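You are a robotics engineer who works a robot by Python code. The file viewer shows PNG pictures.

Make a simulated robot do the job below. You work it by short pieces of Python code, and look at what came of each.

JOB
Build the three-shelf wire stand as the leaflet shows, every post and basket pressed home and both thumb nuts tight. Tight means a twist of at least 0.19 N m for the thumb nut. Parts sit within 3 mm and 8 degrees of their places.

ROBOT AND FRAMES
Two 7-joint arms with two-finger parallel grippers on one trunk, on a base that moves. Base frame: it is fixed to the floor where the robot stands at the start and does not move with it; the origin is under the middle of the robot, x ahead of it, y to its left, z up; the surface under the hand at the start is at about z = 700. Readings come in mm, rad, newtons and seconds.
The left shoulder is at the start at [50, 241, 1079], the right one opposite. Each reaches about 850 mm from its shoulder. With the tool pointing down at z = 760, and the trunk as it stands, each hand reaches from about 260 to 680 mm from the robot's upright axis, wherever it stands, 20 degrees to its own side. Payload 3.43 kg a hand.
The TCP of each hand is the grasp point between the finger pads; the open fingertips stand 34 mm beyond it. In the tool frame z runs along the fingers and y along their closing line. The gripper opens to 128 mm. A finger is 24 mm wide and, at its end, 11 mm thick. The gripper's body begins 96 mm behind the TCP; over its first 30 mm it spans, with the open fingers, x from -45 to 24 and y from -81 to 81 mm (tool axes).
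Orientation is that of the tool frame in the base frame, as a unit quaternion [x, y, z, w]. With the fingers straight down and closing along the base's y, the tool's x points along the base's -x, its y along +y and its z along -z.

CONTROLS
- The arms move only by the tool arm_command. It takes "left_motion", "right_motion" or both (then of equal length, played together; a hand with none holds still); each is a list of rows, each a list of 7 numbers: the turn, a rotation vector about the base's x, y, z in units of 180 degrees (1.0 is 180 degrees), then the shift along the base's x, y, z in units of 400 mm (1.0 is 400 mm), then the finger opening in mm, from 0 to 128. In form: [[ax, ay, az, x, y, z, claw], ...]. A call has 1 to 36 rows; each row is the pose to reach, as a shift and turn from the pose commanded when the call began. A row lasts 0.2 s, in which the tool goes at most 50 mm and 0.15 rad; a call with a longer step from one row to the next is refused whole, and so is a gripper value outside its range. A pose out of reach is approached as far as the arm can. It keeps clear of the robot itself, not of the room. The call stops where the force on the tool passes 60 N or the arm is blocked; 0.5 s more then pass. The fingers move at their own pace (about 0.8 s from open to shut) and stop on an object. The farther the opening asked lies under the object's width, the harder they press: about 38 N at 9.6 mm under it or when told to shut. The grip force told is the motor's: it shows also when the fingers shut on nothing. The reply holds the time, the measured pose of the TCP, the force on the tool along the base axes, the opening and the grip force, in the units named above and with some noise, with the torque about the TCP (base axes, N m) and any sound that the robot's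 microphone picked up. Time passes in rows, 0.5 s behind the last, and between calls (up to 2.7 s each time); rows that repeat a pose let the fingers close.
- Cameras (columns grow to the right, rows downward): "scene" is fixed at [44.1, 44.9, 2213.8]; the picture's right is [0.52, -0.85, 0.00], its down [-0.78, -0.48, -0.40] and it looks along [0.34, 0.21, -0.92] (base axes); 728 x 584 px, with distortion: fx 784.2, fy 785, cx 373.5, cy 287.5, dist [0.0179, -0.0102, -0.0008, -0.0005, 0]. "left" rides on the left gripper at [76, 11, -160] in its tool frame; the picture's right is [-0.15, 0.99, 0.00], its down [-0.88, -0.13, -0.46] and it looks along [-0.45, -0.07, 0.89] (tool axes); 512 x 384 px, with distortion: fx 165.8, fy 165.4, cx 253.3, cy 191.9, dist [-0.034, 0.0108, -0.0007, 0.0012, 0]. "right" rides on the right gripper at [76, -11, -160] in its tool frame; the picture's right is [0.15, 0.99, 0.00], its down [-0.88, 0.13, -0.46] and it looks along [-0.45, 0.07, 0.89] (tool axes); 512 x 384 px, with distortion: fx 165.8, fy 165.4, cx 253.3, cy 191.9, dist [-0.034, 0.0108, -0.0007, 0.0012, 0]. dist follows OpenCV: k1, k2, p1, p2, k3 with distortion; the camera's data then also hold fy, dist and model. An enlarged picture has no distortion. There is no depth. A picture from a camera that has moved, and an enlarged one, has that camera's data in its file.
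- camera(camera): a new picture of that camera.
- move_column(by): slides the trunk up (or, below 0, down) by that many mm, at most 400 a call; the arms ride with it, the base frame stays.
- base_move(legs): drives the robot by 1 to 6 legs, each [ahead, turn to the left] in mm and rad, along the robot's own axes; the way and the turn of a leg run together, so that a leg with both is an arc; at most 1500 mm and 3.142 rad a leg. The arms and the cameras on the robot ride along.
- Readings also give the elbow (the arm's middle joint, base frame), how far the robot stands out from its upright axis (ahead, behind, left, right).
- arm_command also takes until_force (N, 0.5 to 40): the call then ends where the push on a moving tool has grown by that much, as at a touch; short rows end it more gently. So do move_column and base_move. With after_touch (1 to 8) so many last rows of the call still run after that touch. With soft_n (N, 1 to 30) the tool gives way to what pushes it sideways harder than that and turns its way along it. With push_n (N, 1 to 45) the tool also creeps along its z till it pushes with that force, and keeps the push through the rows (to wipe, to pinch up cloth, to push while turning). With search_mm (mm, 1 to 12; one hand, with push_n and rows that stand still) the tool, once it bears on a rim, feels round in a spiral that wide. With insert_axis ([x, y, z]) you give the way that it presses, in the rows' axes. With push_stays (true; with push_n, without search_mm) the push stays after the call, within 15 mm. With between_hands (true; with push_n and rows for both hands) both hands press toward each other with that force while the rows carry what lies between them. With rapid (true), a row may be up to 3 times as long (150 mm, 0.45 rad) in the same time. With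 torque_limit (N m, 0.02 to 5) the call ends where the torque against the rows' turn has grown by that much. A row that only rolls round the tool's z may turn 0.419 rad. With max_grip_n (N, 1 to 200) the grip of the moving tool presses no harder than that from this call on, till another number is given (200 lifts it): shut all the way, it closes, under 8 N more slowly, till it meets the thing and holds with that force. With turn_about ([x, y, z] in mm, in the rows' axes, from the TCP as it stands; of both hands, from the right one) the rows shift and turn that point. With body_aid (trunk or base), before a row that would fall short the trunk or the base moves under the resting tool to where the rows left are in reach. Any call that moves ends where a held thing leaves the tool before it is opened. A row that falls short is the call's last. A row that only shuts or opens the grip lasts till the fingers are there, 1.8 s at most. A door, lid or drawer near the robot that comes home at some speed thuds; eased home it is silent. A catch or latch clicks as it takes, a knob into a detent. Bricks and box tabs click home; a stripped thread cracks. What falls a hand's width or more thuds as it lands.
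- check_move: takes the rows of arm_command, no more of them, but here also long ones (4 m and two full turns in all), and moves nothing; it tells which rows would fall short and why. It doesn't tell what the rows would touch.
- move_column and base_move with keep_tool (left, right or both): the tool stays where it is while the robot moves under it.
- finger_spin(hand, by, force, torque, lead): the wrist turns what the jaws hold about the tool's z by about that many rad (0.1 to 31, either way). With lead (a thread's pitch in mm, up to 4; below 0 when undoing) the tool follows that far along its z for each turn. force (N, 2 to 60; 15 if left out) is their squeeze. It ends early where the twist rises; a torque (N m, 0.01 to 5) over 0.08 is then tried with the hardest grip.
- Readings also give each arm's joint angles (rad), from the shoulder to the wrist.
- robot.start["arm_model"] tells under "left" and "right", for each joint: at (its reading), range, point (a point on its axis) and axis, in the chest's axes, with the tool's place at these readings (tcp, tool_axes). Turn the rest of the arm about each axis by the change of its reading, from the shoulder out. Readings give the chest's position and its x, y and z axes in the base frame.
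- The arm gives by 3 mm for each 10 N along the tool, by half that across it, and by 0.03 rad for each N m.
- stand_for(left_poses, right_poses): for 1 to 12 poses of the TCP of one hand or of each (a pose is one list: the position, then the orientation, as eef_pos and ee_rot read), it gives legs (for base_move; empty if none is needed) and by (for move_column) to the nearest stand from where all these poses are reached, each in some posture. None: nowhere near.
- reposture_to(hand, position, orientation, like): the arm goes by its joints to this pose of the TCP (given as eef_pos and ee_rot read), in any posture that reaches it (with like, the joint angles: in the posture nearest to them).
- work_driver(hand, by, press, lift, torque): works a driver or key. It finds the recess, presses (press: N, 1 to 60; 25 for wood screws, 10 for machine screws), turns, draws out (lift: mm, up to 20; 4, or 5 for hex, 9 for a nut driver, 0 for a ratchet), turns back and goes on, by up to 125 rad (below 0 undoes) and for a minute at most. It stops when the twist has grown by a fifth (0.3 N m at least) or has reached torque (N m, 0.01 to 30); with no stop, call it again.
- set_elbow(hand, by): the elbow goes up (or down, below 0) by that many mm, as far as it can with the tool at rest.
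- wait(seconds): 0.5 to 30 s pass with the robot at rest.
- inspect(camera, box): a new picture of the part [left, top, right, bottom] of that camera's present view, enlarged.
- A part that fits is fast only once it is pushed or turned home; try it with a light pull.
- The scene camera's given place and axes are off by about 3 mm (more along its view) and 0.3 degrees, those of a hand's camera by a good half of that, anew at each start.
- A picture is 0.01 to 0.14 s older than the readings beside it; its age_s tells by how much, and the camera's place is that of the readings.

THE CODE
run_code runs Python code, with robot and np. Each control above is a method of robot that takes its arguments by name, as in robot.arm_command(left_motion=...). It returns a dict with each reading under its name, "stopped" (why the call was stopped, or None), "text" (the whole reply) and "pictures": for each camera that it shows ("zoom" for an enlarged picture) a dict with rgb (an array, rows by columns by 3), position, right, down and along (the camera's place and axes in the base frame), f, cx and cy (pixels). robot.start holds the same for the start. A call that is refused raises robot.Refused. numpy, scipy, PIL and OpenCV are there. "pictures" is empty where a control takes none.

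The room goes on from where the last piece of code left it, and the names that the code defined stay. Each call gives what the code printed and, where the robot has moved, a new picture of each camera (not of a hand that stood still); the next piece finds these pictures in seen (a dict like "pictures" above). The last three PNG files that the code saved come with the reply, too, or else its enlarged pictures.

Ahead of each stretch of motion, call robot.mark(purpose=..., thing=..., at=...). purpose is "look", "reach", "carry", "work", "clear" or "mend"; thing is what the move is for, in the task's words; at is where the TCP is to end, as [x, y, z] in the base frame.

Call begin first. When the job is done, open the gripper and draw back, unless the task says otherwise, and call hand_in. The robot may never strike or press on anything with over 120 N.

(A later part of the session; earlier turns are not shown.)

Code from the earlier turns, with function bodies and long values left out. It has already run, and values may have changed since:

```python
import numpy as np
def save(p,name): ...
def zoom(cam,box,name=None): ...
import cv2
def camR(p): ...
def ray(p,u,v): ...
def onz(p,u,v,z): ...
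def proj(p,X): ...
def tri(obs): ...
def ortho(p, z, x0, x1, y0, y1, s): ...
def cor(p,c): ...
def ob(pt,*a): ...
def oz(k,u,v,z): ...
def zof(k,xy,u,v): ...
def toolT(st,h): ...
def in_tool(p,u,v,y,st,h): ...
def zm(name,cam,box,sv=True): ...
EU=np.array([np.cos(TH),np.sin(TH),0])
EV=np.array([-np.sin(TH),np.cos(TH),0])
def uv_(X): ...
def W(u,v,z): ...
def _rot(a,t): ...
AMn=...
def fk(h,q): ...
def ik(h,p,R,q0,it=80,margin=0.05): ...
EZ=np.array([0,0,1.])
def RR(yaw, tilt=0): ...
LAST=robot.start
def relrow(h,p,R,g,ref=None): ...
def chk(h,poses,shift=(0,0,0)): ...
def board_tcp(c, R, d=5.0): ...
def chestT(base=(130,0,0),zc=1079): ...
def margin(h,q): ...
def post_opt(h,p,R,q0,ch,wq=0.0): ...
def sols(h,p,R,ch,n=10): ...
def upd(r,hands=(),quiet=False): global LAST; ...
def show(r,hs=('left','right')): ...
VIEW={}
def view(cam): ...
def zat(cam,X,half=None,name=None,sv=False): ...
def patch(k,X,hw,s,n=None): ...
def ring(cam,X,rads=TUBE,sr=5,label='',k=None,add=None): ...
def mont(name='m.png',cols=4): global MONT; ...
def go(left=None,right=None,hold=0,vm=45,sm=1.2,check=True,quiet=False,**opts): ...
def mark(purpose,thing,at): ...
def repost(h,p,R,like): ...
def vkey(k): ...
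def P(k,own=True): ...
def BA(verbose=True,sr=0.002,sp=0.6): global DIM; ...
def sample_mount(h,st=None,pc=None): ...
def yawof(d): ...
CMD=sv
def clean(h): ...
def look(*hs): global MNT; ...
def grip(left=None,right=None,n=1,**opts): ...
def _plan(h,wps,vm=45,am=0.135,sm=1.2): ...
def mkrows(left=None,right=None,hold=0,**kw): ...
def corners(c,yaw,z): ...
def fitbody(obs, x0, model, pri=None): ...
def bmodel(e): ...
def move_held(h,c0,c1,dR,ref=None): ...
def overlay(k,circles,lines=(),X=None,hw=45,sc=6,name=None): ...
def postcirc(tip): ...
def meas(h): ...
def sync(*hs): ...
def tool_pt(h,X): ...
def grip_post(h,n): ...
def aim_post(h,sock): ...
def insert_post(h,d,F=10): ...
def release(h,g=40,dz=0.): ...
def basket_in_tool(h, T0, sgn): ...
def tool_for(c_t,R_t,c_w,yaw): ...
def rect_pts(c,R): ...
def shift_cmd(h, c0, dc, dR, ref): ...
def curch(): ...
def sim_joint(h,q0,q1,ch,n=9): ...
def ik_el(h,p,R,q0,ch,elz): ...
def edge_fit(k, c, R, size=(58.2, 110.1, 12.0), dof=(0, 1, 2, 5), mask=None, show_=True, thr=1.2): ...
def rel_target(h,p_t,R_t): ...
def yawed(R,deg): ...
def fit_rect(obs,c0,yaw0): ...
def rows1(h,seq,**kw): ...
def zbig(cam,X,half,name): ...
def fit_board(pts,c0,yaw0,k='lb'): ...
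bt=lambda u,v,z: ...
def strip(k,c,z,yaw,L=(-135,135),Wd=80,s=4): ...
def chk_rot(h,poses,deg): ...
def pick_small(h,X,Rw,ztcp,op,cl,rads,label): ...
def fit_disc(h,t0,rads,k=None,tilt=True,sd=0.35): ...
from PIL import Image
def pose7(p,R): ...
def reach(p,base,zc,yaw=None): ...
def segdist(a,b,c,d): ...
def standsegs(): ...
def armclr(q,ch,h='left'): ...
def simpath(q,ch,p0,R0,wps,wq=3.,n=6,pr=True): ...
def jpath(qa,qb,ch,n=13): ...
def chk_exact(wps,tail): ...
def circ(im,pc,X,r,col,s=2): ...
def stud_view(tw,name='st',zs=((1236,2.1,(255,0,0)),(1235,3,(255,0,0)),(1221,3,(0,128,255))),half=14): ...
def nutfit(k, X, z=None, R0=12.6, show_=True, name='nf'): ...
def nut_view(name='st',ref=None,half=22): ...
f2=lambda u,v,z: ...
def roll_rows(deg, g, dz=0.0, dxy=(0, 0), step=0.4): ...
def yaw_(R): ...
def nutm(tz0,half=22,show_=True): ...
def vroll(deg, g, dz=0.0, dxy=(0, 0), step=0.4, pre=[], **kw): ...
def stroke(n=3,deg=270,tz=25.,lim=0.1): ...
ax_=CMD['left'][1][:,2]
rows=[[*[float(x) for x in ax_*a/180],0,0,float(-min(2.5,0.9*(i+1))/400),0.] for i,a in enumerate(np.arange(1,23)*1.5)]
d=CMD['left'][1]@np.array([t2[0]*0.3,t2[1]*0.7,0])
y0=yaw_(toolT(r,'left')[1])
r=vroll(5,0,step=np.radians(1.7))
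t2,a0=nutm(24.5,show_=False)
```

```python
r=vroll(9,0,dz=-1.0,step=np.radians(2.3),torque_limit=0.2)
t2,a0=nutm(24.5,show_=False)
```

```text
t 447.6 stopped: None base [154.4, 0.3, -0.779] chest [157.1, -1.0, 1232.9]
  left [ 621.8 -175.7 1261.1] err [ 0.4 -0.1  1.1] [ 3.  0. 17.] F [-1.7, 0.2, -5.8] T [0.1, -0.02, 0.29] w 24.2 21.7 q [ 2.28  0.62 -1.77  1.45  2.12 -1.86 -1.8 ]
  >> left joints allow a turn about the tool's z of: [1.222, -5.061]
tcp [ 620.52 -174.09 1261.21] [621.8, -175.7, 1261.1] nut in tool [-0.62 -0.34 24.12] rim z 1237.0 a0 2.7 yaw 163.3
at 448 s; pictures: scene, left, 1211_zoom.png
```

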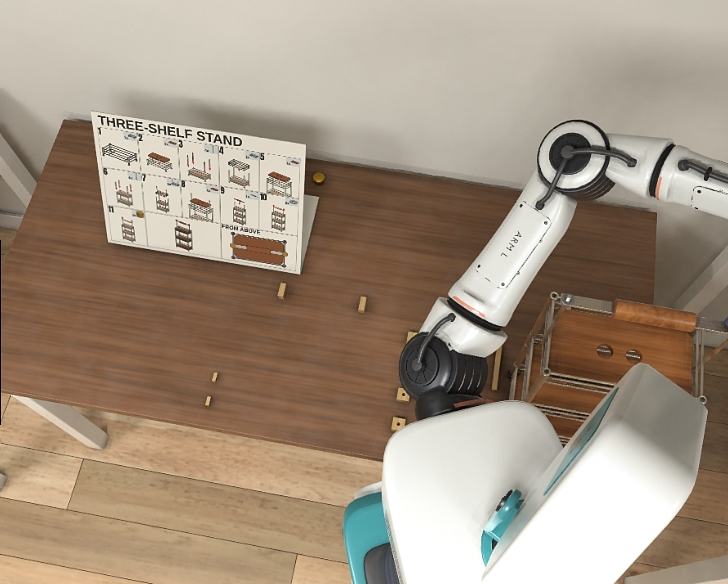

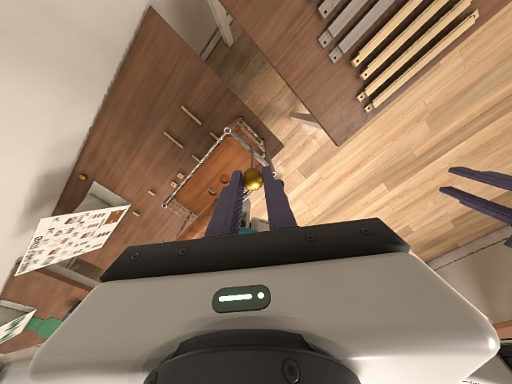

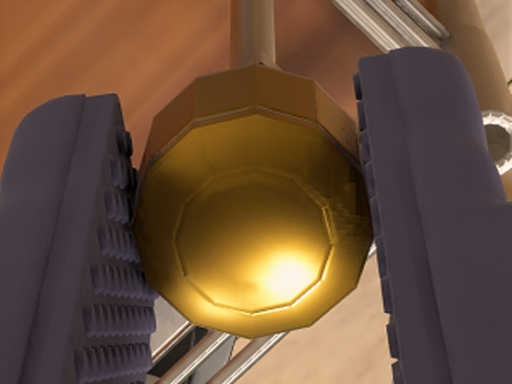

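```python
look('left','right','scene')
def topmap(pc,z,lo=(-1300,-1300),hi=(1100,1300),res=4):
    us=np.arange(lo[0],hi[0],res); vs=np.arange(lo[1],hi[1],res)
    U,V=np.meshgrid(us[::-1],vs[::-1],indexing='ij')   # up = +u, left = +v
    X=U[...,None]*EU+V[...,None]*EV+z*EZ; Xf=X.reshape(-1,3)
    q=proj(pc,Xf).astype(np.float32); front=((Xf-pc['position'])@np.array(pc['along']))>50; q[~front]=-1
    im=cv2.remap(pc['rgb'].astype(np.uint8),q[:,0].reshape(U.shape),q[:,1].reshape(U.shape),cv2.INTER_LINEAR)
    px=lambda u,v:(int((hi[1]-v)/res),int((hi[0]-u)/res))
    for (u,v),col in (((144,-56),(0,255,0)),((144,280),(255,0,0))):
        cv2.circle(im,px(u,v),int(330/res),col,1); cv2.circle(im,px(u,v),int(620/res),col,1)
    return im
Image.fromarray(np.hstack([topmap(VIEW[c],0) for c in ('left','right','scene')])).save('map.png')
zm('r_full','right',[0,0,512,384])
```

```text
at 448 s; pictures: map.png, r_full.png
```

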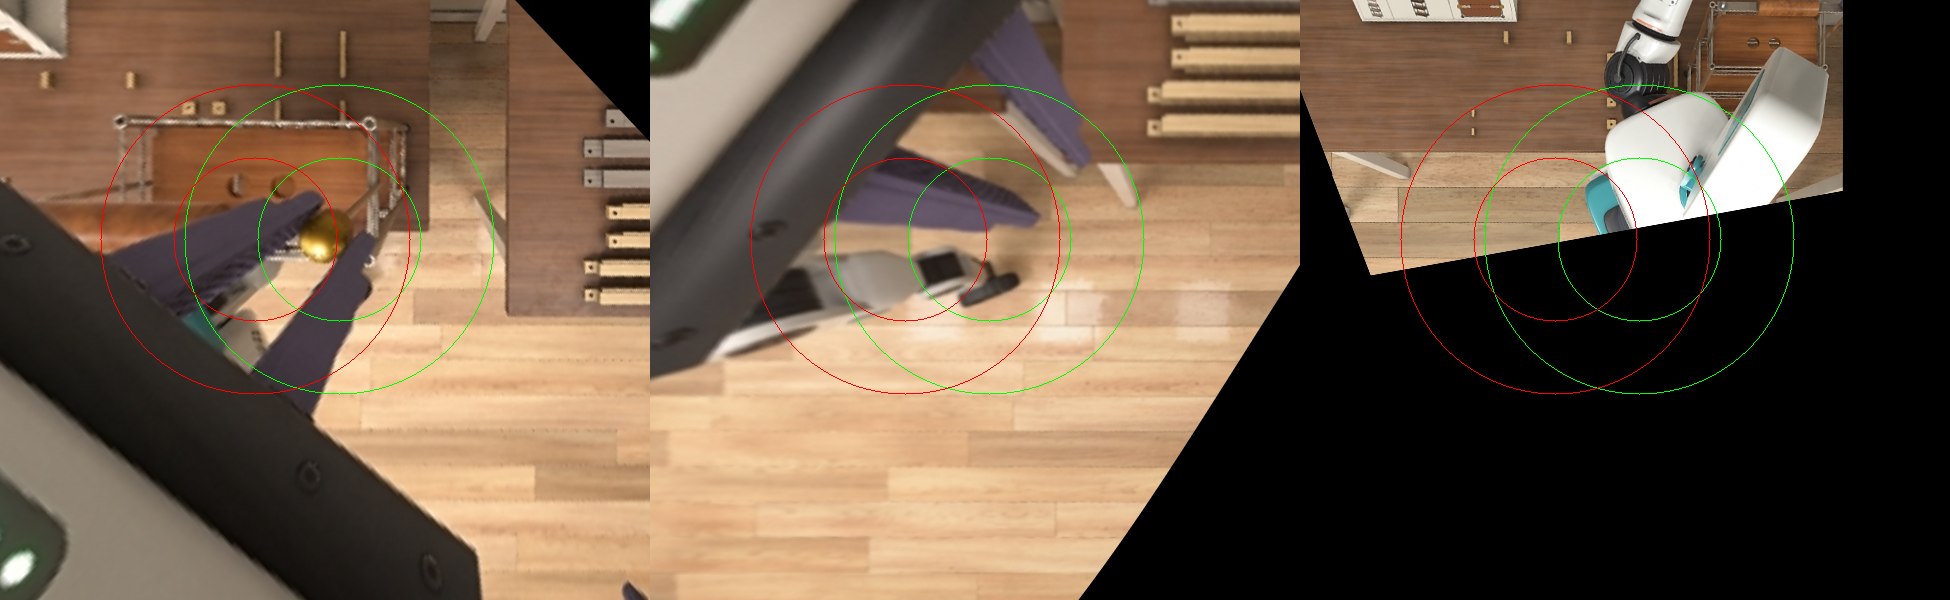

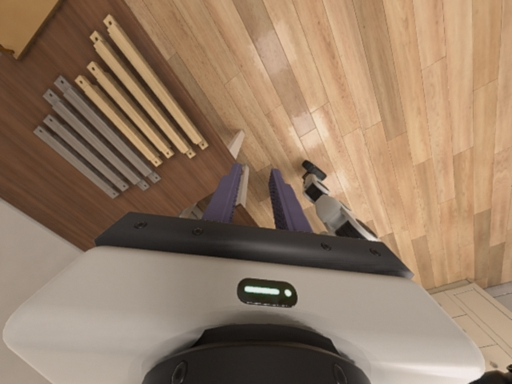

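```python
zm('lf_s','scene',[250,125,400,285]); zm('lf_l','left',[50,155,170,245])
for nm,(u,v) in dict(front=(301,273),back=(319,197),far1=(310,158),far2=(500,189),far3=(656,212),nut=(319,178)).items(): print(nm,uv_(onz(VIEW['scene'],u,v,698)))
```

```text
front [713.29 300.08]
back [901.44 300.2 ]
far1 [997.17 340.94]
far2 [992.73 -92.69]
far3 [ 994.81 -436.22]
nut [949.29 310.14]
at 448 s; pictures: lf_s.png, lf_l.png
```

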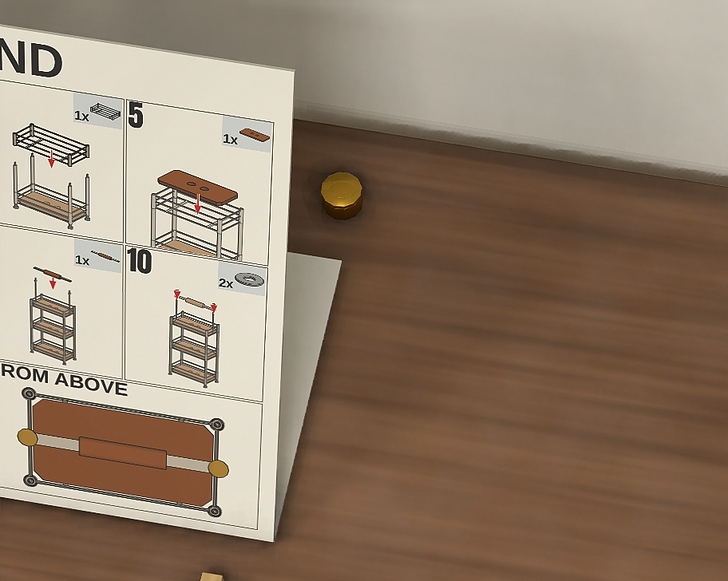

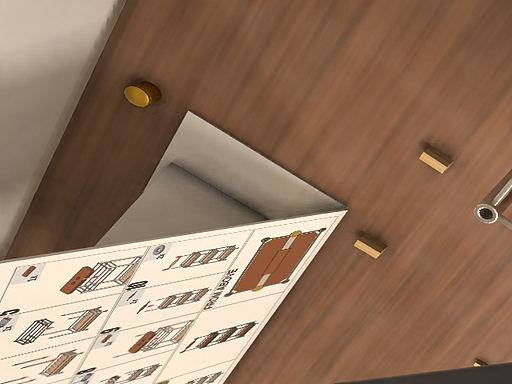

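```python
def onv(p,u,v,vv):
    o,d=ray(p,u,v); return o+d*(vv-o@EV)/(d@EV)
pc=P('lf_s',False)
fr=onz(pc,274,541,700); bk=onz(pc,341,261,700); print(uv_(fr),uv_(bk))
top=onv(pc,295,70,uv_(fr)[1]); print('top',uv_(top),top[2])
pl_=P('lf_l',False); print('left cam: front',uv_(onz(pl_,347,209,700)),'back',uv_(onz(pl_,189,111,700)),'strut',uv_(onz(pl_,173,161,700)),'nut',uv_(onz(pl_,138,96,714)),'edge',uv_(onz(pl_,127,0,698)),uv_(onz(pl_,5,255,698)))
print('nut scene',uv_(onz(pc,341,188,713)),onz(pc,341,188,713))
zm('wall','left',[130,0,250,90]); zm('wall_r','right',[0,130,160,250]); zm('wall_s','scene',[600,170,728,272])
```

```text
[718.32 303.01] [909.01 303.21]
top [872.03 303.01] 957.6770410170454
left cam: front [720.46 303.05] back [910.04 300.31] strut [900.23 380.07] nut [951.08 305.8 ] edge [1005.5   214.88] [1008.44  670.24]
nut scene [951.96 311.38] [773.82 635.91 713.  ]
at 448 s; pictures: wall.png, wall_r.png, wall_s.png
```

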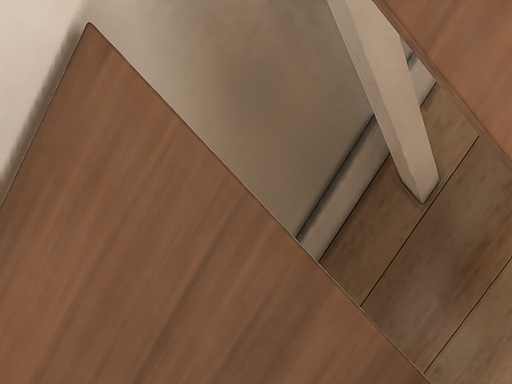

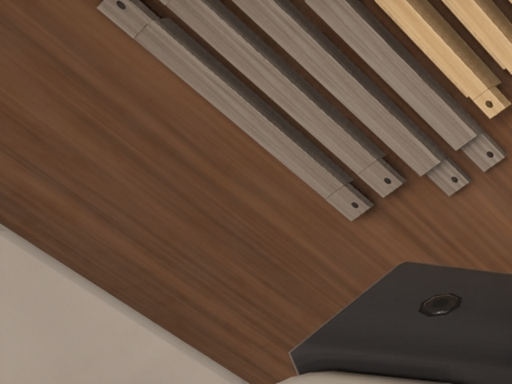

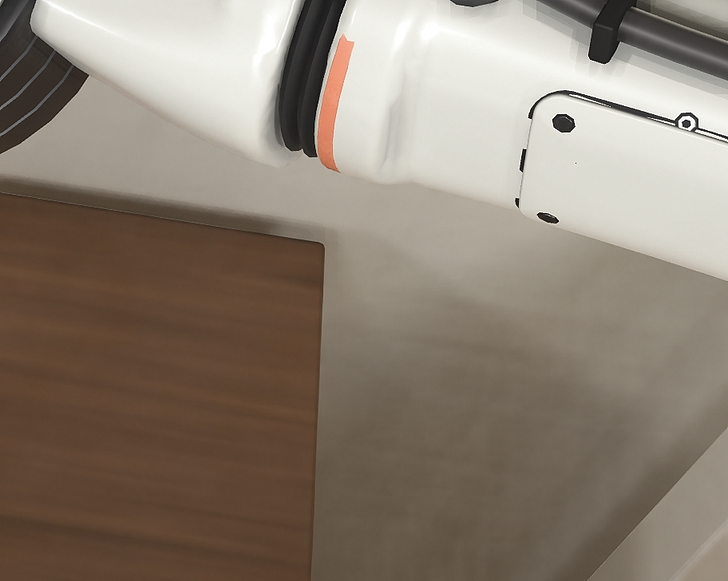

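```python
pw=P('wall',False)
print('skirting foot',uv_(onz(pw,322,259,0)),uv_(onz(pw,388,152,0)),uv_(onz(pw,436,82,0)),'table corner',uv_(onz(pw,90,22,698)))
zm('hand_r','left',[400,140,512,240]); 
print(AMn['left'].keys()); q=np.array(LAST['left_joint angles']); pp,R_,pts,axs=fk('left',q); print([np.round(R_.T@(x-pp)) for x in pts])
```

```text
skirting foot [1007.86 -437.69] [1011.9  -619.11] [1009.   -732.71] table corner [1002.36 -436.91]
dict_keys(['at', 'rg', 'pt', 'ax', 'tcp', 'R'])
[array([-368., -169.,   29.]), array([-337., -226.,   28.]), array([-261., -246.,  -21.]), array([ -81., -274., -141.]), array([ -44., -191., -178.]), array([   0.,    0., -236.]), array([   0.,    0., -181.])]
at 448 s; pictures: hand_r.png
```

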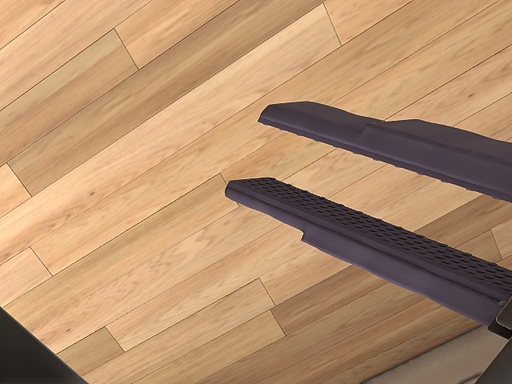

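```python
N1c=np.array([773.8,635.5,712.]); NU=uv_(N1c)
def boxpts(x,y,z,n=5): return np.array([[a,b,c] for a in np.linspace(*x,n) for b in np.linspace(*y,max(n,int((y[1]-y[0])/14))) for c in np.linspace(*z,3)])
def handpts(op=40):
    Pn=[boxpts((-12,12),(s*op/2,s*(op/2+11))[::s],(12,36.5),3) for s in (1,-1)]+[boxpts((-16,16),(s*op/2,s*(op/2+24))[::s],(-96,12),3) for s in (1,-1)]
    return np.vstack(Pn),np.vstack([boxpts((-45,24),(-81,81),(-126,-96)),boxpts((-45,40),(-68,68),(-181,-126)),boxpts((30,118),(-20,45),(-195,-135))])
FP,BP=handpts()
pa,pb=np.array([718,700.]),np.array([872,958.])
def d_leaf(X):
    u=X@EU; v=X@EV; z=X[:,2]; q=np.c_[u,z]; t=np.clip((q-pa)@(pb-pa)/((pb-pa)@(pb-pa)),0,1); d=np.linalg.norm(q-pa-t[:,None]*(pb-pa),axis=1)
    d1=np.hypot(np.maximum(d-3,0),np.maximum(302-v,0))
    sa,sb=np.array([900,700.]),np.array([830,890.]); t=np.clip((q-sa)@(sb-sa)/((sb-sa)@(sb-sa)),0,1); d=np.linalg.norm(q-sa-t[:,None]*(sb-sa),axis=1)
    return np.minimum(d1,np.hypot(np.maximum(d-3,0),np.maximum(376-v,0)))
def grasp_for(R,Xn=N1c,tipgap=2.0,inx=3.0):
    # TCP so that the finger's lowest corner is tipgap over the table, inx beyond the nut's axis (toward the lean), closing line through the nut
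    cs=[R@np.array([s*12,0,36.5]) for s in (1,-1)]; lo=min(cs,key=lambda c:c[2]); hz=R[:,2]*[1,1,0]; hz=hz/max(np.linalg.norm(hz),1e-9)
    return np.r_[Xn[:2],698+tipgap]+hz*inx-lo
def clr(p,R):
    X=p+np.vstack([FP,BP])@R.T; wr=(p+R@np.array([0,0,-236.]))[None]; wl=p+np.linspace(-236,-181,4)[:,None]*R[:,2]
    return min(1018-(X@EU).max(),1018-(wr@EU)[0]-58),min(d_leaf(X).min(),d_leaf(wl).min()-55),(p+BP@R.T)[:,2].min()-698
for tl in (-45,-40,-35,-30,-25,-20,20,25,30,35,40,45):
    best=max(((min(clr(grasp_for(RR(y,tl)),RR(y,tl))),y) for y in np.arange(-180,180,2.5)))
    R=RR(best[1],tl); print(tl,'yaw',best[1],np.round(clr(grasp_for(R),R)),'wrist',uv_(grasp_for(R)-236*R[:,2]).round(),round((grasp_for(R)-236*R[:,2])[2]))
```

```text
-45 yaw -105.0 [28. 29. 72.] wrist [845. 165.] 901
-40 yaw -102.5 [25. 27. 82.] wrist [861. 176.] 916
-35 yaw -100.0 [20. 24. 92.] wrist [877. 188.] 930
-30 yaw -100.0 [ 12.  13. 100.] wrist [888. 206.] 942
-25 yaw -97.5 [  3.  17. 108.] wrist [903. 222.] 952
-20 yaw -95.0 [ -4.  18. 115.] wrist [917. 240.] 960
20 yaw 70.0 [ -2.   1. 122.] wrist [900. 252.] 960
25 yaw 67.5 [  9.   6. 113.] wrist [882. 238.] 952
30 yaw 72.5 [12.  9. 98.] wrist [875. 215.] 942
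35 yaw 77.5 [14. 16. 82.] wrist [872. 192.] 930
40 yaw 75.0 [24. 22. 65.] wrist [855. 180.] 916
45 yaw 77.5 [27. 27. 48.] wrist [851. 160.] 901
at 448 s; pictures: none, as the robot has not moved
```

```python
RG=RR(-102.5,-40); PG=grasp_for(RG); print(PG,uv_(PG))
c_,a0,rr_=nutfit(zat('scene',N1c,half=20),N1c+[0,0,0.3]); print(c_,a0,rr_)
SLT=np.array([537.6,42.3,1237.5])
for hd,zc in ((-44.6,1231),(-44.6,1150),(-30,1231),(-12,1231)):
    ch=chestT((157,0,hd),zc); print('== heading',hd,zc)
    print(' grasp'); o=sols('left',PG,RG,ch,n=12)
    if zc>1200:
        print(' SL vertical'); o=sols('left',np.r_[SLT[:2],1262],RR(-100),ch,n=16)
        for c,q,el in o[:2]: print('      clr',armclr(q,ch))
```

```text
[771.36 624.5  735.67] [945.52 301.64]
[773.45 635.59 712.3 ] 10.008483271922898 12.572061879371368
== heading -44.6 1231
 grasp
    [0.3  0.76 1.97 0.57 2.1  0.65 0.72] m 0.53 el [ 560.  261. 1027.]
    [ 0.3   1.28 -1.98  0.57 -1.13  0.37  1.71] m 0.53 el [ 584.  327. 1127.]
    [-0.03  1.29 -1.33  0.57  1.62 -0.47 -1.37] m 0.53 el [ 568.  344. 1126.]
 SL vertical
    [ 0.27  2.23  0.46  2.12  2.54 -1.76 -0.25] m 0.25 el [ 504.  332. 1426.]
    [ 0.35  2.35  0.32  2.12 -0.55  1.68  2.78] m 0.21 el [ 471.  331. 1447.]
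    [ 2.84  1.18 -1.94  2.12  2.42 -2.01  0.08] m 0.00 el [ 592.  302. 1358.]
      clr [199, 255]
      clr [200, 259]
== heading -44.6 1150
 grasp
    [-0.46  0.78  1.03  0.97  0.15 -1.13 -1.97] m 0.69 el [465. 360. 960.]
    [0.45 0.7  1.86 0.97 2.26 0.88 0.41] m 0.60 el [577. 224. 944.]
    [ 0.12  1.61 -1.56  0.97  1.56 -0.45 -1.19] m 0.93 el [ 581.  357. 1143.]
== heading -30 1231
 grasp
    [ 0.53  1.14 -1.4   0.53  1.15 -0.7  -1.39] m 0.50 el [ 525.  382. 1106.]
    [0.56 0.62 1.47 0.53 2.05 0.72 0.91] m 0.50 el [ 531.  289. 1028.]
 SL vertical
    [-0.33  2.3   1.02  1.97  2.43 -1.73 -0.26] m 0.27 el [ 500.  334. 1435.]
    [ 2.67  0.89 -1.94  1.97  2.38 -1.8  -0.18] m 0.21 el [ 523.  331. 1415.]
    [-0.17  2.38  0.81  1.96 -0.63  1.64  2.77] m 0.18 el [ 469.  333. 1460.]
      clr [253, 257]
      clr [249, 252]
== heading -12 1231
 grasp
    none
 SL vertical
    [ 2.55  0.51 -1.93  1.72  2.41 -1.65 -0.46] m 0.36 el [ 442.  325. 1460.]
    [ 2.62  0.49 -2.01  1.72 -0.68  1.61  2.64] m 0.35 el [ 429.  321. 1471.]
      clr [318, 260]
      clr [321, 261]
at 448 s; pictures: nf.png
```

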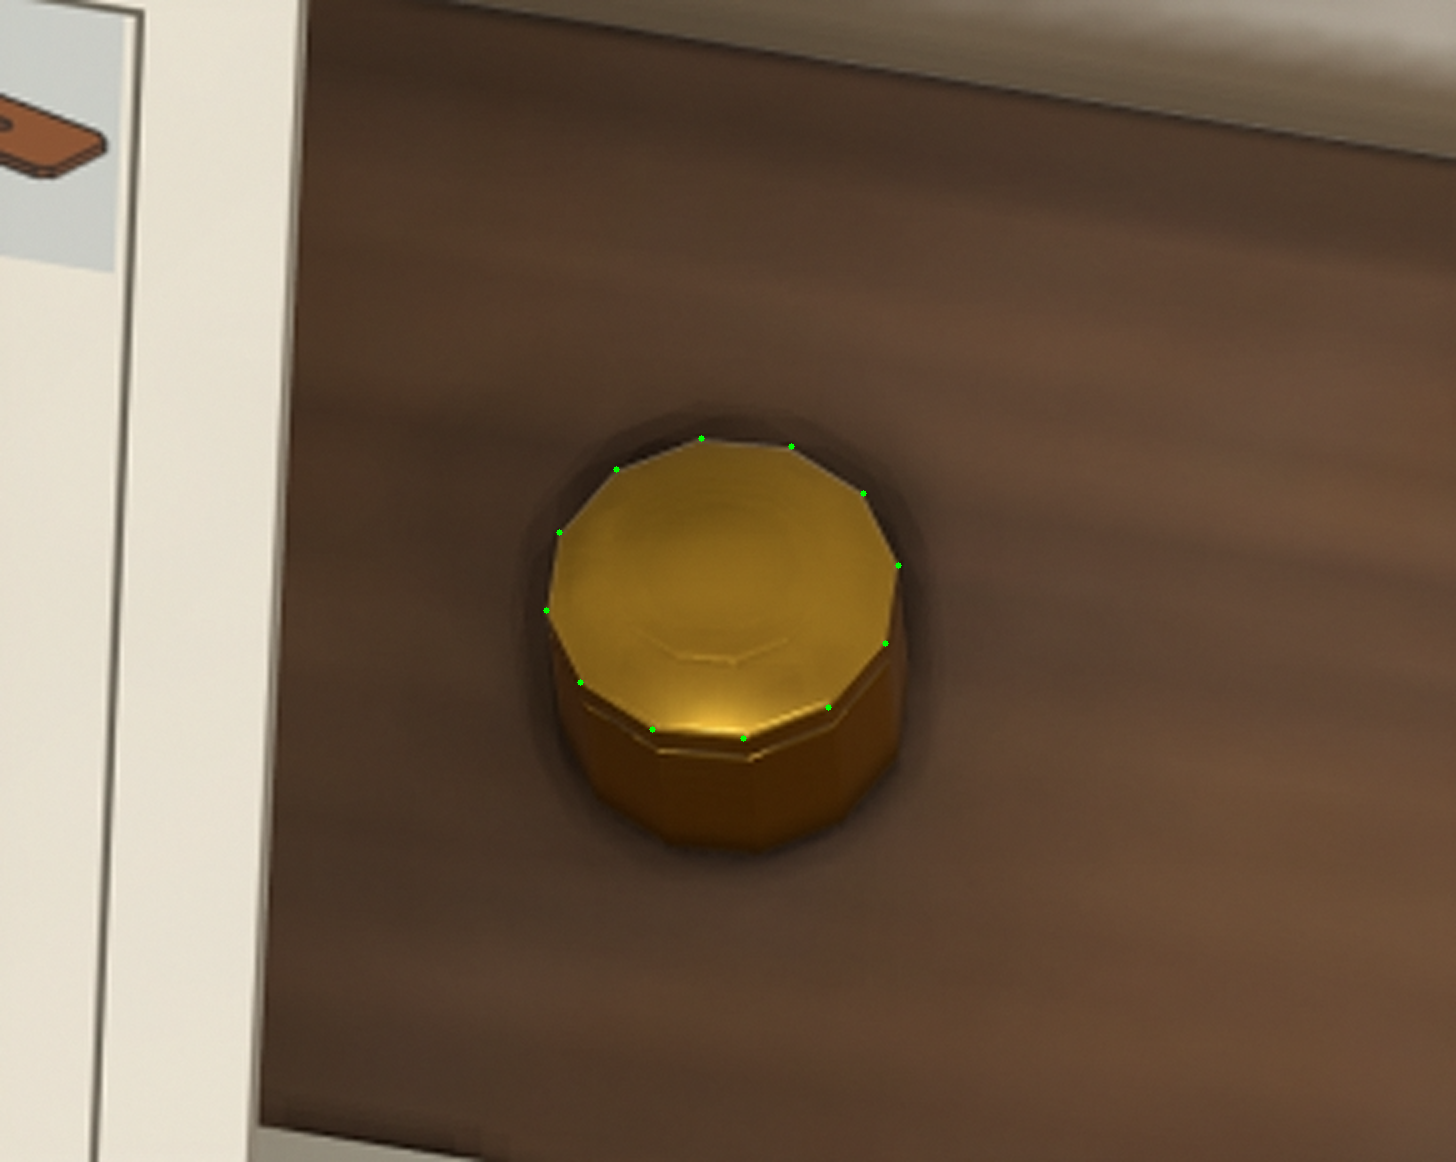

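```python
N1c=np.array([773.5,635.6,712.]); RG=RR(-99,-40); PG=grasp_for(RG,N1c); zt=RG[:,2]
for s in (0,20,45,80,120): print(s,np.round(clr(PG-zt*s,RG)))
c0=CMD['left'][0].copy()
toN1=[(c0+EZ*30,CMD['left'][1]),(W(670,-370,1292),RR(-150)),(W(745,-150,1120),RR(-105,-15)),(W(800,90,900),RR(-99,-36)),(PG-zt*110,RG),(PG-zt*40,RG)]
NT=RG.T@(np.r_[N1c[:2],698]-PG); print('nut foot in tool',NT)
def place_pose(R,zfoot): return np.r_[SLT[:2],zfoot]-R@NT
RP=RR(50,-40)
back=[(PG,RG),(PG-zt*100+EZ*10,RG),(W(790,90,920),RR(-80,-40)),(W(700,-10,1150),RR(-10,-40)),(place_pose(RP,1275)+EU*40,RP),(place_pose(RP,1250),RP),(place_pose(RP,1227),RP)]
spin=[(np.r_[SLT[:2],1265],RR(50)),(np.r_[SLT[:2],1264],RR(-85)),(np.r_[SLT[:2],1263],RR(-220))]
print(chk('left',toN1)); print(chk('left',toN1+back)); print(chk('left',toN1+back+spin[:1]))
try: print(chk('left',toN1+back+spin))
except Exception as e: print(e)
_=simpath(LAST['left_joint angles'],curch(),c0,CMD['left'][1],toN1+back+spin)
```

```text
0 [24. 33. 82.]
20 [31. 30. 98.]
45 [ 39.  30. 117.]
80 [ 50.  41. 144.]
120 [ 63.  66. 174.]
nut foot in tool [-15.58   0.    36.1 ]
left hand would fall short: row 4, 5, 6 (row 4: joint 3, 6 at its end (1 is at the shoulder); short by 327.0 mm and 0.419 rad; another posture of the arm reaches the last pose; with body_aid the robot looks for a place from which the rows are in reach)
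left hand would fall short: row 4, 5, 6, 7, 8, 9, 10, 11, 12, 13 (row 4: joint 3, 6 at its end (1 is at the shoulder); short by 327.0 mm and 0.419 rad; another posture of the arm reaches the last pose; with body_aid the robot looks for a place from which the rows are in reach)
left hand would fall short: row 4, 5, 6, 7, 8, 9, 10, 11, 12, 13, 14 (row 4: joint 3, 6 at its end (1 is at the shoulder); short by 327.0 mm and 0.419 rad; another posture of the arm reaches the last pose; with body_aid the robot looks for a place from which the rows are in reach)
left hand would fall short: row 4, 5, 6, 7, 8, 9, 10, 11, 12, 13, 14, 15 (row 4: joint 3, 6 at its end (1 is at the shoulder); short by 327.0 mm and 0.419 rad; another posture of the arm reaches the last pose; with body_aid the robot looks for a place from which the rows are in reach)
   [ 515. -389.] 1275 [ 2.52  0.52 -2.14  1.39  2.34 -1.72 -1.97] e 0.0 el [ 582. -102.] 1451 [152, 231]
   [ 515. -389.] 1290 [ 2.55  0.49 -2.18  1.35  2.39 -1.74 -2.01] e 0.0 el [ 572. -101.] 1461 [156, 238]
   [ 593. -380.] 1291 [ 2.54  0.57 -2.25  1.23  2.31 -1.79 -1.79] e 0.0 el [592. -89.] 1447 [153, 235]
   [ 670. -370.] 1292 [ 2.48  0.61 -2.28  1.03  2.23 -1.86 -1.59] e 0.0 el [606. -92.] 1432 [147, 225]
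   [ 708. -260.] 1206 [ 2.59  1.04 -2.29  1.58  1.93 -1.86 -1.07] e 0.0 el [662.  11.] 1371 [169, 231]
   [ 745. -150.] 1120 [ 2.74  1.45 -2.45  1.86  1.59 -2.01 -0.73] e 0.3 el [678.  90.] 1274 [187, 210]
   [772. -30.] 1010 [ 1.53  1.82 -1.57  2.05  1.25 -1.85 -0.82] e 0.0 el [639. 175.] 1235 [202, 193]
   [800.  90.] 900 [ 1.25  1.92 -1.85  1.95  0.97 -1.44 -0.73] e 0.0 el [621. 197.] 1255 [203, 202]
   [855. 165.] 860 [ 1.22  1.89 -2.    1.66  0.95 -1.16 -0.84] e 0.0 el [626. 191.] 1253 [203, 287]
   [910. 240.] 820 [ 1.08  1.72 -2.16  1.25  1.13 -0.8  -0.93] e 0.0 el [653. 152.] 1238 [199, 335]
   [922. 260.] 793 [ 0.84  1.59 -2.14  1.07  1.31 -0.62 -0.95] e 0.0 el [668. 122.] 1217 [194, 319]
   [933. 279.] 766 [ 0.6   1.44 -2.1   0.85  1.6  -0.49 -1.09] e 0.0 el [673. 100.] 1180 [190, 290]
   [939. 290.] 751 [ 0.44  1.35 -2.03  0.68  1.84 -0.45 -1.27] e 0.0 el [669.  92.] 1151 [188, 275]
   [946. 301.] 736 [ 0.25  1.22 -1.89  0.43  2.11 -0.47 -1.53] e 0.0 el [655.  91.] 1111 [189, 264]
   [930. 274.] 779 [ 0.54  1.51 -1.94  0.94  1.46 -0.54 -1.03] e 0.0 el [671. 111.] 1197 [192, 305]
   [913. 246.] 822 [ 0.63  1.7  -1.82  1.23  1.21 -0.72 -0.91] e 0.0 el [661. 138.] 1246 [197, 329]
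   [852. 168.] 871 [ 0.7   1.83 -1.6   1.61  1.14 -1.16 -0.69] e 0.0 el [647. 156.] 1277 [200, 286]
   [790.  90.] 920 [ 0.78  1.83 -1.4   1.84  1.23 -1.55 -0.47] e 0.0 el [647. 157.] 1277 [200, 210]
   [745.  40.] 1035 [ 0.19  1.98 -0.67  1.7   1.86 -1.79 -0.13] e 0.0 el [646. 120.] 1346 [196, 263]
   [700. -10.] 1150 [ 0.01  2.33 -0.62  1.55  2.52 -1.85  0.13] e 0.0 el [604.  79.] 1437 [195, 292]
   [633. -80.] 1231 [ 0.39  2.23 -0.46  1.64  2.75 -1.96  1.01] e 0.1 el [592. 147.] 1409 [202, 308]
   [ 566. -150.] 1313 [ 0.69  1.91 -0.04  1.78  2.72 -1.83  2.16] e 0.0 el [631. 162.] 1325 [201, 302]
   [ 546. -150.] 1300 [ 0.84  1.8  -0.1   1.88  2.67 -1.82  2.29] e 0.0 el [645. 155.] 1294 [200, 285]
   [ 526. -150.] 1288 [ 1.01  1.77 -0.24  1.97  2.66 -1.78  2.36] e 0.0 el [647. 156.] 1279 [200, 270]
   [ 526. -150.] 1276 [ 1.13  1.78 -0.37  2.    2.65 -1.76  2.34] e 0.0 el [645. 161.] 1274 [201, 264]
   [ 526. -150.] 1265 [ 1.21  1.79 -0.49  2.03  2.64 -1.74  2.31] e 0.0 el [642. 166.] 1270 [201, 258]
   [ 521. -153.] 1265 [ 0.53  2.03  0.16  2.07  2.6  -1.73  2.29] e 0.0 el [615. 159.] 1363 [202, 259]
   [ 516. -156.] 1265 [ 0.28  2.25  0.44  2.11  2.54 -1.75  2.34] e 0.0 el [584. 129.] 1431 [202, 258]
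   [ 516. -156.] 1264 [ 0.24  2.2   0.51  2.11  2.52 -1.78  1.22] e 0.0 el [597. 123.] 1421 [201, 256]
   [ 516. -156.] 1264 [ 0.24  2.19  0.51  2.11  2.51 -1.79  0.04] e 0.0 el [598. 122.] 1420 [200, 255]
   [ 516. -156.] 1264 [ 0.24  2.19  0.51  2.12  2.51 -1.78 -1.13] e 0.0 el [599. 122.] 1420 [200, 255]
   [ 516. -156.] 1263 [ 0.24  2.19  0.51  2.12  2.51 -1.78 -2.31] e 0.0 el [599. 122.] 1420 [200, 254]
at 448 s; pictures: scene
```

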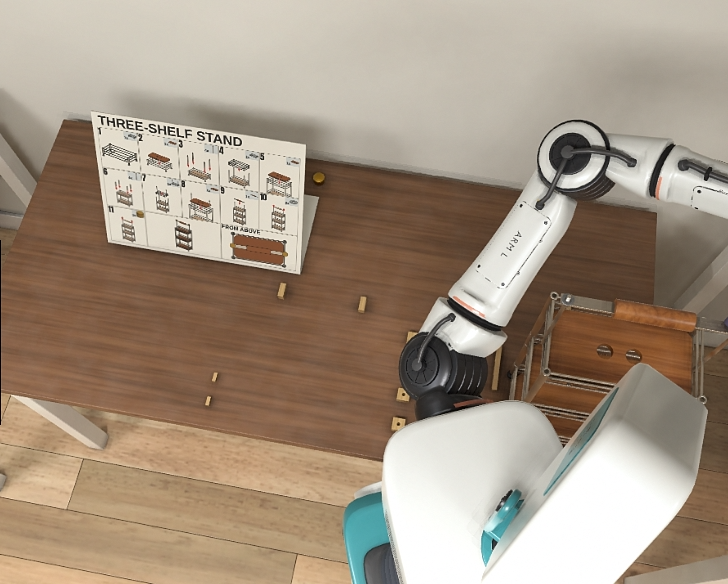

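```python
pr,Rr=toolT(LAST,'right'); zm('hand_r','left',[432,160,512,220],sv=False); pc=P('hand_r',False)
camt=Rr.T@(np.array(pc['position'])-pr); print(camt)
ims=[]
for y in (-18,18):
    zs=np.arange(-60,60,0.2); xs=np.arange(-35,35,0.2); Zg,Xg=np.meshgrid(zs,xs)
    X=pr+np.c_[Xg.ravel(),np.full(Xg.size,y),Zg.ravel()]@Rr.T; q=proj(pc,X).astype(np.float32)
    im=cv2.remap(pc['rgb'].astype(np.uint8),q[:,0].reshape(Xg.shape),q[:,1].reshape(Xg.shape),cv2.INTER_CUBIC); im=np.clip(255*(im/255.)**0.6,0,255).astype(np.uint8)
    for x in (-12,12): cv2.line(im,(0,int((x+35)*5)),(600,int((x+35)*5)),(0,255,0),1)
    for z in (0,34): cv2.line(im,(int((z+60)*5),0),(int((z+60)*5),350),(0,255,0),1)
    ims.append(im)
Image.fromarray(np.vstack(ims)).save('pad.png')
```

```text
[-428.62 -178.61 -297.39]
at 448 s; pictures: pad.png
```

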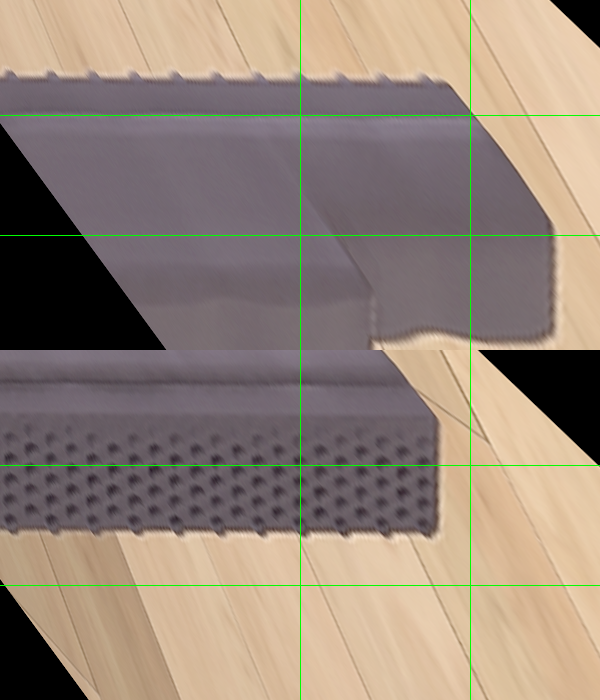

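```python
PG=grasp_for(RG,N1c,tipgap=2.0,inx=-0.5); NT=RG.T@(np.r_[N1c[:2],698]-PG); print(PG,NT,RG.T@(np.r_[N1c[:2],705]-PG),np.round(clr(PG,RG)))
head=[(c0+EZ*30,CMD['left'][1],40,15),(W(670,-370,1292),RR(-150),40)]
fin=[(PG-zt*110,RG,40),(PG-zt*40,RG,40,25)]
back=[(PG,RG),(PG-zt*100+EZ*10,RG),(W(790,90,920),RR(-80,-40)),(W(700,-10,1150),RR(-10,-40)),(place_pose(RP,1275)+EU*40,RP),(place_pose(RP,1250),RP),(place_pose(RP,1227),RP)]
for mids in ([(W(760,-320,1060),RR(-110)),(W(810,-130,900),RR(-100,-12)),(W(850,90,850),RR(-99,-32))],
             [(W(780,-280,1060),RR(-110)),(W(850,-50,900),RR(-100,-18))],
             [(W(760,-300,1000),RR(-110)),(W(830,0,860),RR(-100,-20))],
             [(W(800,-220,1000),RR(-110,-5)),(W(860,50,870),RR(-100,-25))],
             [(W(830,-150,1000),RR(-105,-10))]):
    a=[w[:2] for w in head]+mids+[w[:2] for w in fin]
    print(chk('left',a+back[:1])[:120],'|',chk('left',a+back+spin)[:160])
```

```text
[771.19 621.01 735.67] [-12.9    0.    38.35] [-8.4   0.   32.99] [26. 33. 82.]
every row is in reach | left hand would fall short: row 11, 12, 13, 14, 15, 16 (row 11: joint 7 at its end (1 is at the shoulder); short by 157.0 mm and 3.019 rad; another posture of t
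every row is in reach | left hand would fall short: row 10, 11, 12, 13, 14, 15 (row 10: joint 7 at its end (1 is at the shoulder); short by 157.0 mm and 3.019 rad; another posture of t
every row is in reach | left hand would fall short: row 10, 11, 12, 13, 14, 15 (row 10: joint 7 at its end (1 is at the shoulder); short by 157.0 mm and 3.019 rad; another posture of t
every row is in reach | left hand would fall short: row 10, 11, 12, 13, 14, 15 (row 10: joint 7 at its end (1 is at the shoulder); short by 157.0 mm and 3.019 rad; another posture of t
every row is in reach | left hand would fall short: row 9, 10, 11, 12, 13, 14 (row 9: joint 7 at its end (1 is at the shoulder); short by 157.0 mm and 3.019 rad; another posture of the
at 448 s; pictures: scene
```

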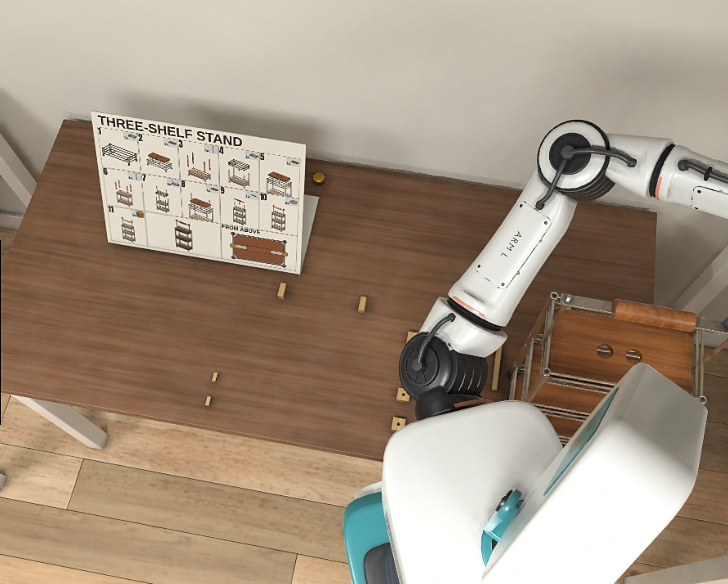

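```python
mark('clear','thumb nut',c0+EZ*30)
r=grip(left=38)
look('left'); zbig('left',clean('left')[0]-EZ*33,30,'nutR_done')
sync('left'); c0=CMD['left'][0].copy()
wps=[(c0+EZ*30,CMD['left'][1],40,15),(W(670,-370,1292),RR(-150),40),(W(815,-190,1010),RR(-107,-8),40),(W(865,60,890),RR(-100,-28),40),(PG-zt*110,RG,40,35)]
print(chk_exact(wps,[(PG,RG)]))
mark('reach','thumb nut',PG)
r=go(left=wps); print(uv_(np.array(LAST['left_elbow'])),LAST['left_elbow'][2])
look('left','scene'); k=zat('left',N1c,half=22); c_,a0,rr_=nutfit(k,N1c); print(c_,a0,rr_,tool_pt('left',c_))
```

```text
t 449.7 stopped: None base [154.4, 0.3, -0.779] chest [156.8, -0.8, 1232.9]
  left [ 622.5 -176.4 1265. ] err [ 1.1 -0.8  5. ] [1. 2. 3.] F [0.0, -0.4, -0.2] T [0.0, -0.01, -0.02] w 38.2 0.0 q [ 2.28  0.61 -1.76  1.43  2.12 -1.87 -1.82]
  >> left joints allow a turn about the tool's z of: [1.222, -5.061]
(True, 30)
t 456.7 stopped: None base [154.4, 0.3, -0.779] chest [156.9, -0.8, 1232.9]
  left [759.2 554.4 818.1] err [-0.93  3.22 -1.84] [-1. -6. -0.] F [0.0, 0.1, -0.4] T [-0.01, -0.05, -0.02] w 40.1 0.0 q [ 1.85  1.94 -2.52  1.27  0.85 -1.03 -1.1 ]
  >> left joints allow a turn about the tool's z of: [2.094, -4.887]
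[614.74 200.81] 1189.8
[773.72 637.41 712.  ] 10.897288558810482 12.674730617883464 [ -3.55  -0.35 135.82]
at 457 s; pictures: scene, left, nutR_done.png, nf.png
```

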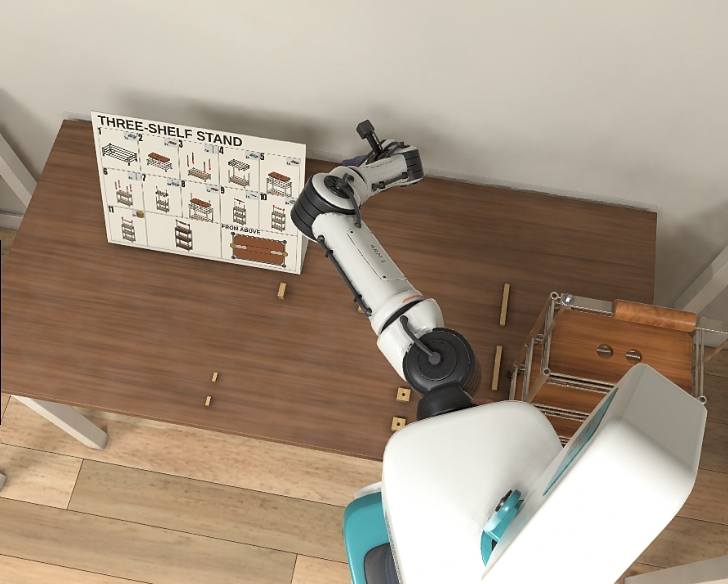

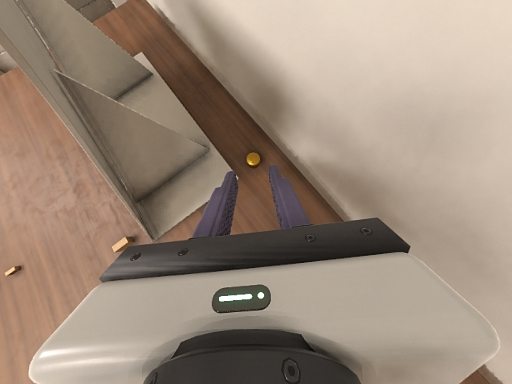

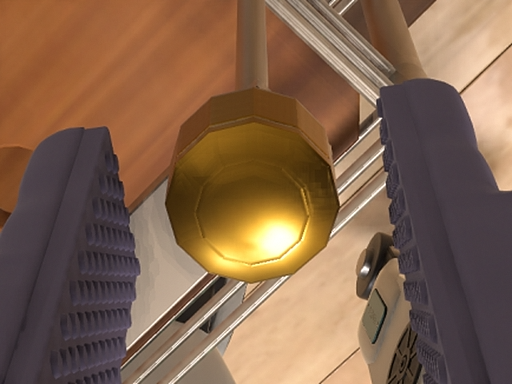

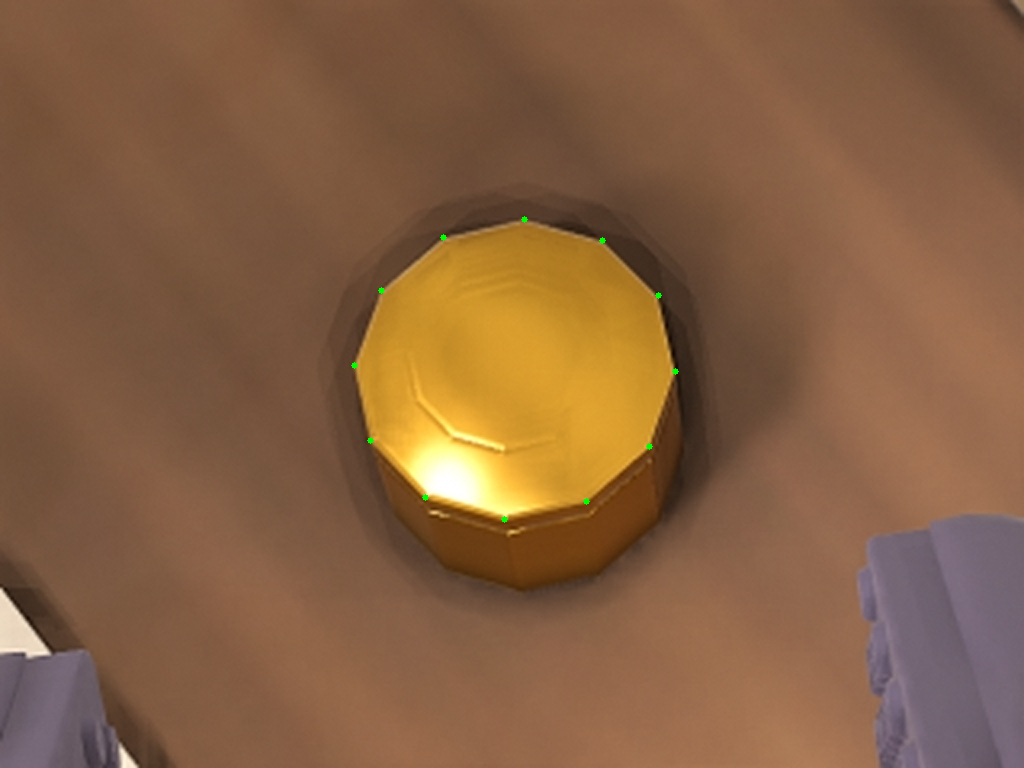

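```python
RG=RR(-96.5,-40); zt=RG[:,2]; Nn=c_.copy()
PG=grasp_for(RG,Nn,tipgap=2.0,inx=-0.5); print(np.round(clr(PG,RG)))
pg,Rg=rel_target('left',PG-zt*22,RG)
print(chk('left',[(pg,Rg),(pg+zt*23,Rg)]))
r=go(left=[(pg-zt*20,Rg,38,25),(pg,Rg,38,12)],until_force=6); print(uv_(np.array(LAST['left_elbow'])),LAST['left_elbow'][2])
look('left'); k=zat('left',Nn,half=22); c_,a0,rr_=nutfit(k,Nn); print(c_,a0,rr_,tool_pt('left',c_),'want',RG.T@(Nn-PG),clean('left')[0])
```

```text
[21. 36. 82.]
every row is in reach
t 460.8 stopped: None base [154.4, 0.3, -0.779] chest [156.8, -0.9, 1232.9]
  left [771.2 606.  750.6] err [ 0.96  0.04 -3.53] [-7. -5.  4.] F [0.4, -0.5, -0.3] T [0.03, -0.01, 0.0] w 38.0 0.1 q [ 0.65  1.31 -2.37  0.68  2.06 -0.44 -1.31]
  >> left joints allow a turn about the tool's z of: [1.745, -4.363]
[674.66  76.45] 1152.0
[771.84 635.86 712.  ] 11.616482695586413 12.64592683884279 [-0.6  -2.29 48.14] want [-3.9  -0.   27.63] [770.83 605.49 749.41]
at 461 s; pictures: scene, left, nf.png
```

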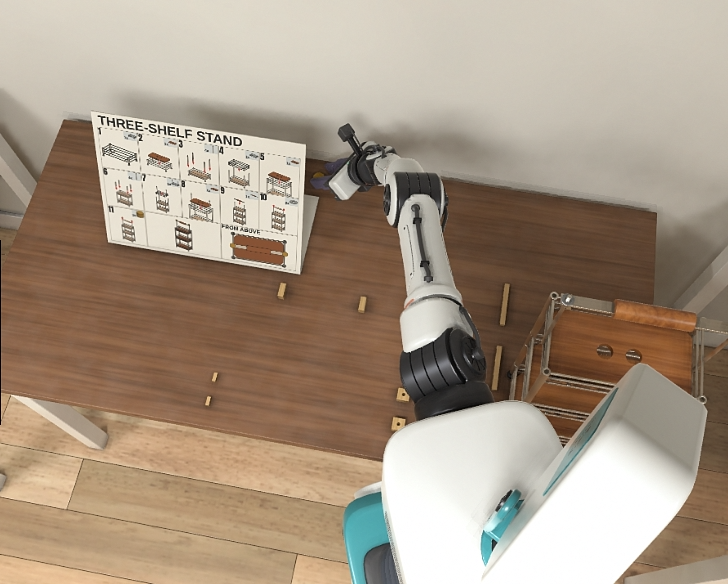

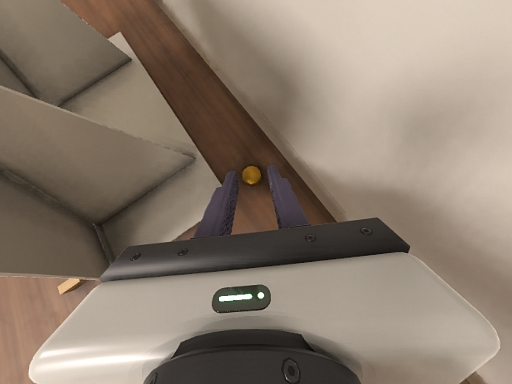

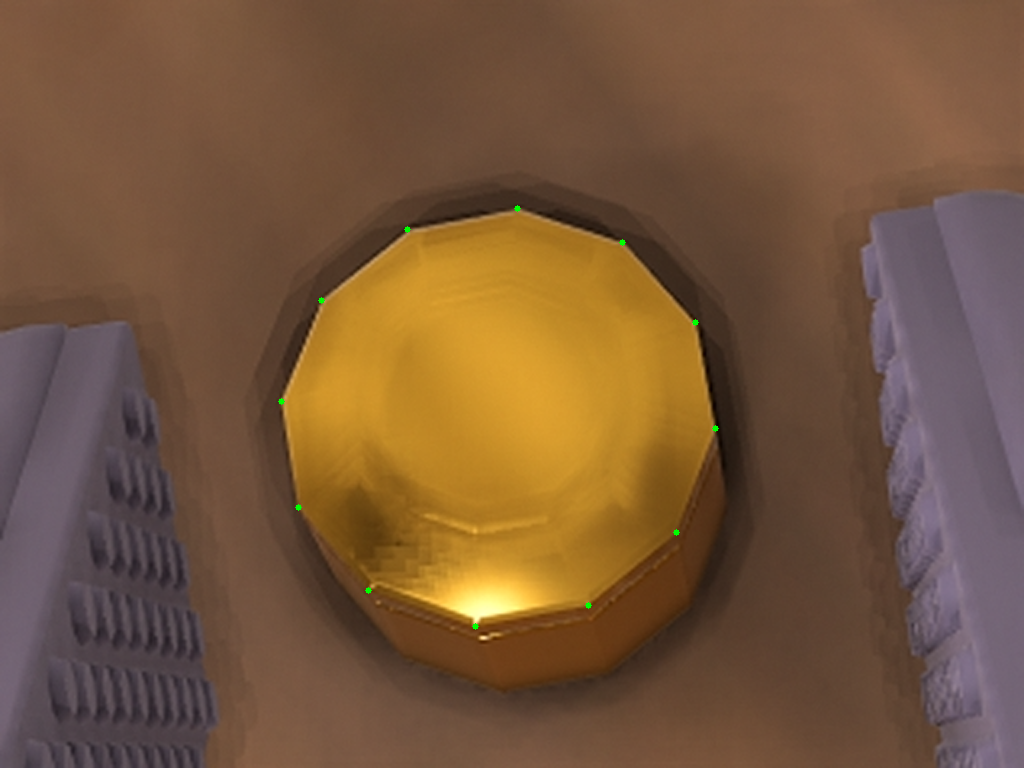

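```python
R=clean('left')[1]; want=RG.T@(Nn-PG); d=R@(tool_pt('left',c_)-want); print(d)
r=go(left=[(CMD['left'][0]+d*0.55+R@np.array([1,-0.8,0]),CMD['left'][1],38,6),(CMD['left'][0]+d,CMD['left'][1],38,3.5)],until_force=5)
look('left'); k=zat('left',c_,half=22); c_,a0,rr_=nutfit(k,c_); print(c_,a0,rr_,tool_pt('left',c_),'want',want,clean('left')[0])
```

```text
[ -0.58  15.81 -13.66]
t 462.2 stopped: None base [154.4, 0.3, -0.779] chest [157.0, -0.4, 1231.0]
  left [769.1 621.8 738.1] err [-0.56  0.03 -2.37] [-7. -3.  5.] F [0.2, -0.1, -0.3] T [0.02, 0.03, 0.02] w 38.0 0.2 q [ 0.36  1.23 -2.13  0.47  2.26 -0.47 -1.52]
  >> left joints allow a turn about the tool's z of: [1.571, -4.538]
[771.54 636.73 712.  ] 10.347087030181575 12.678898925736366 [-4.56  1.47 28.27] want [-3.9  -0.   27.63] [768.51 622.4  736.65]
at 462 s; pictures: scene, left, nf.png
```

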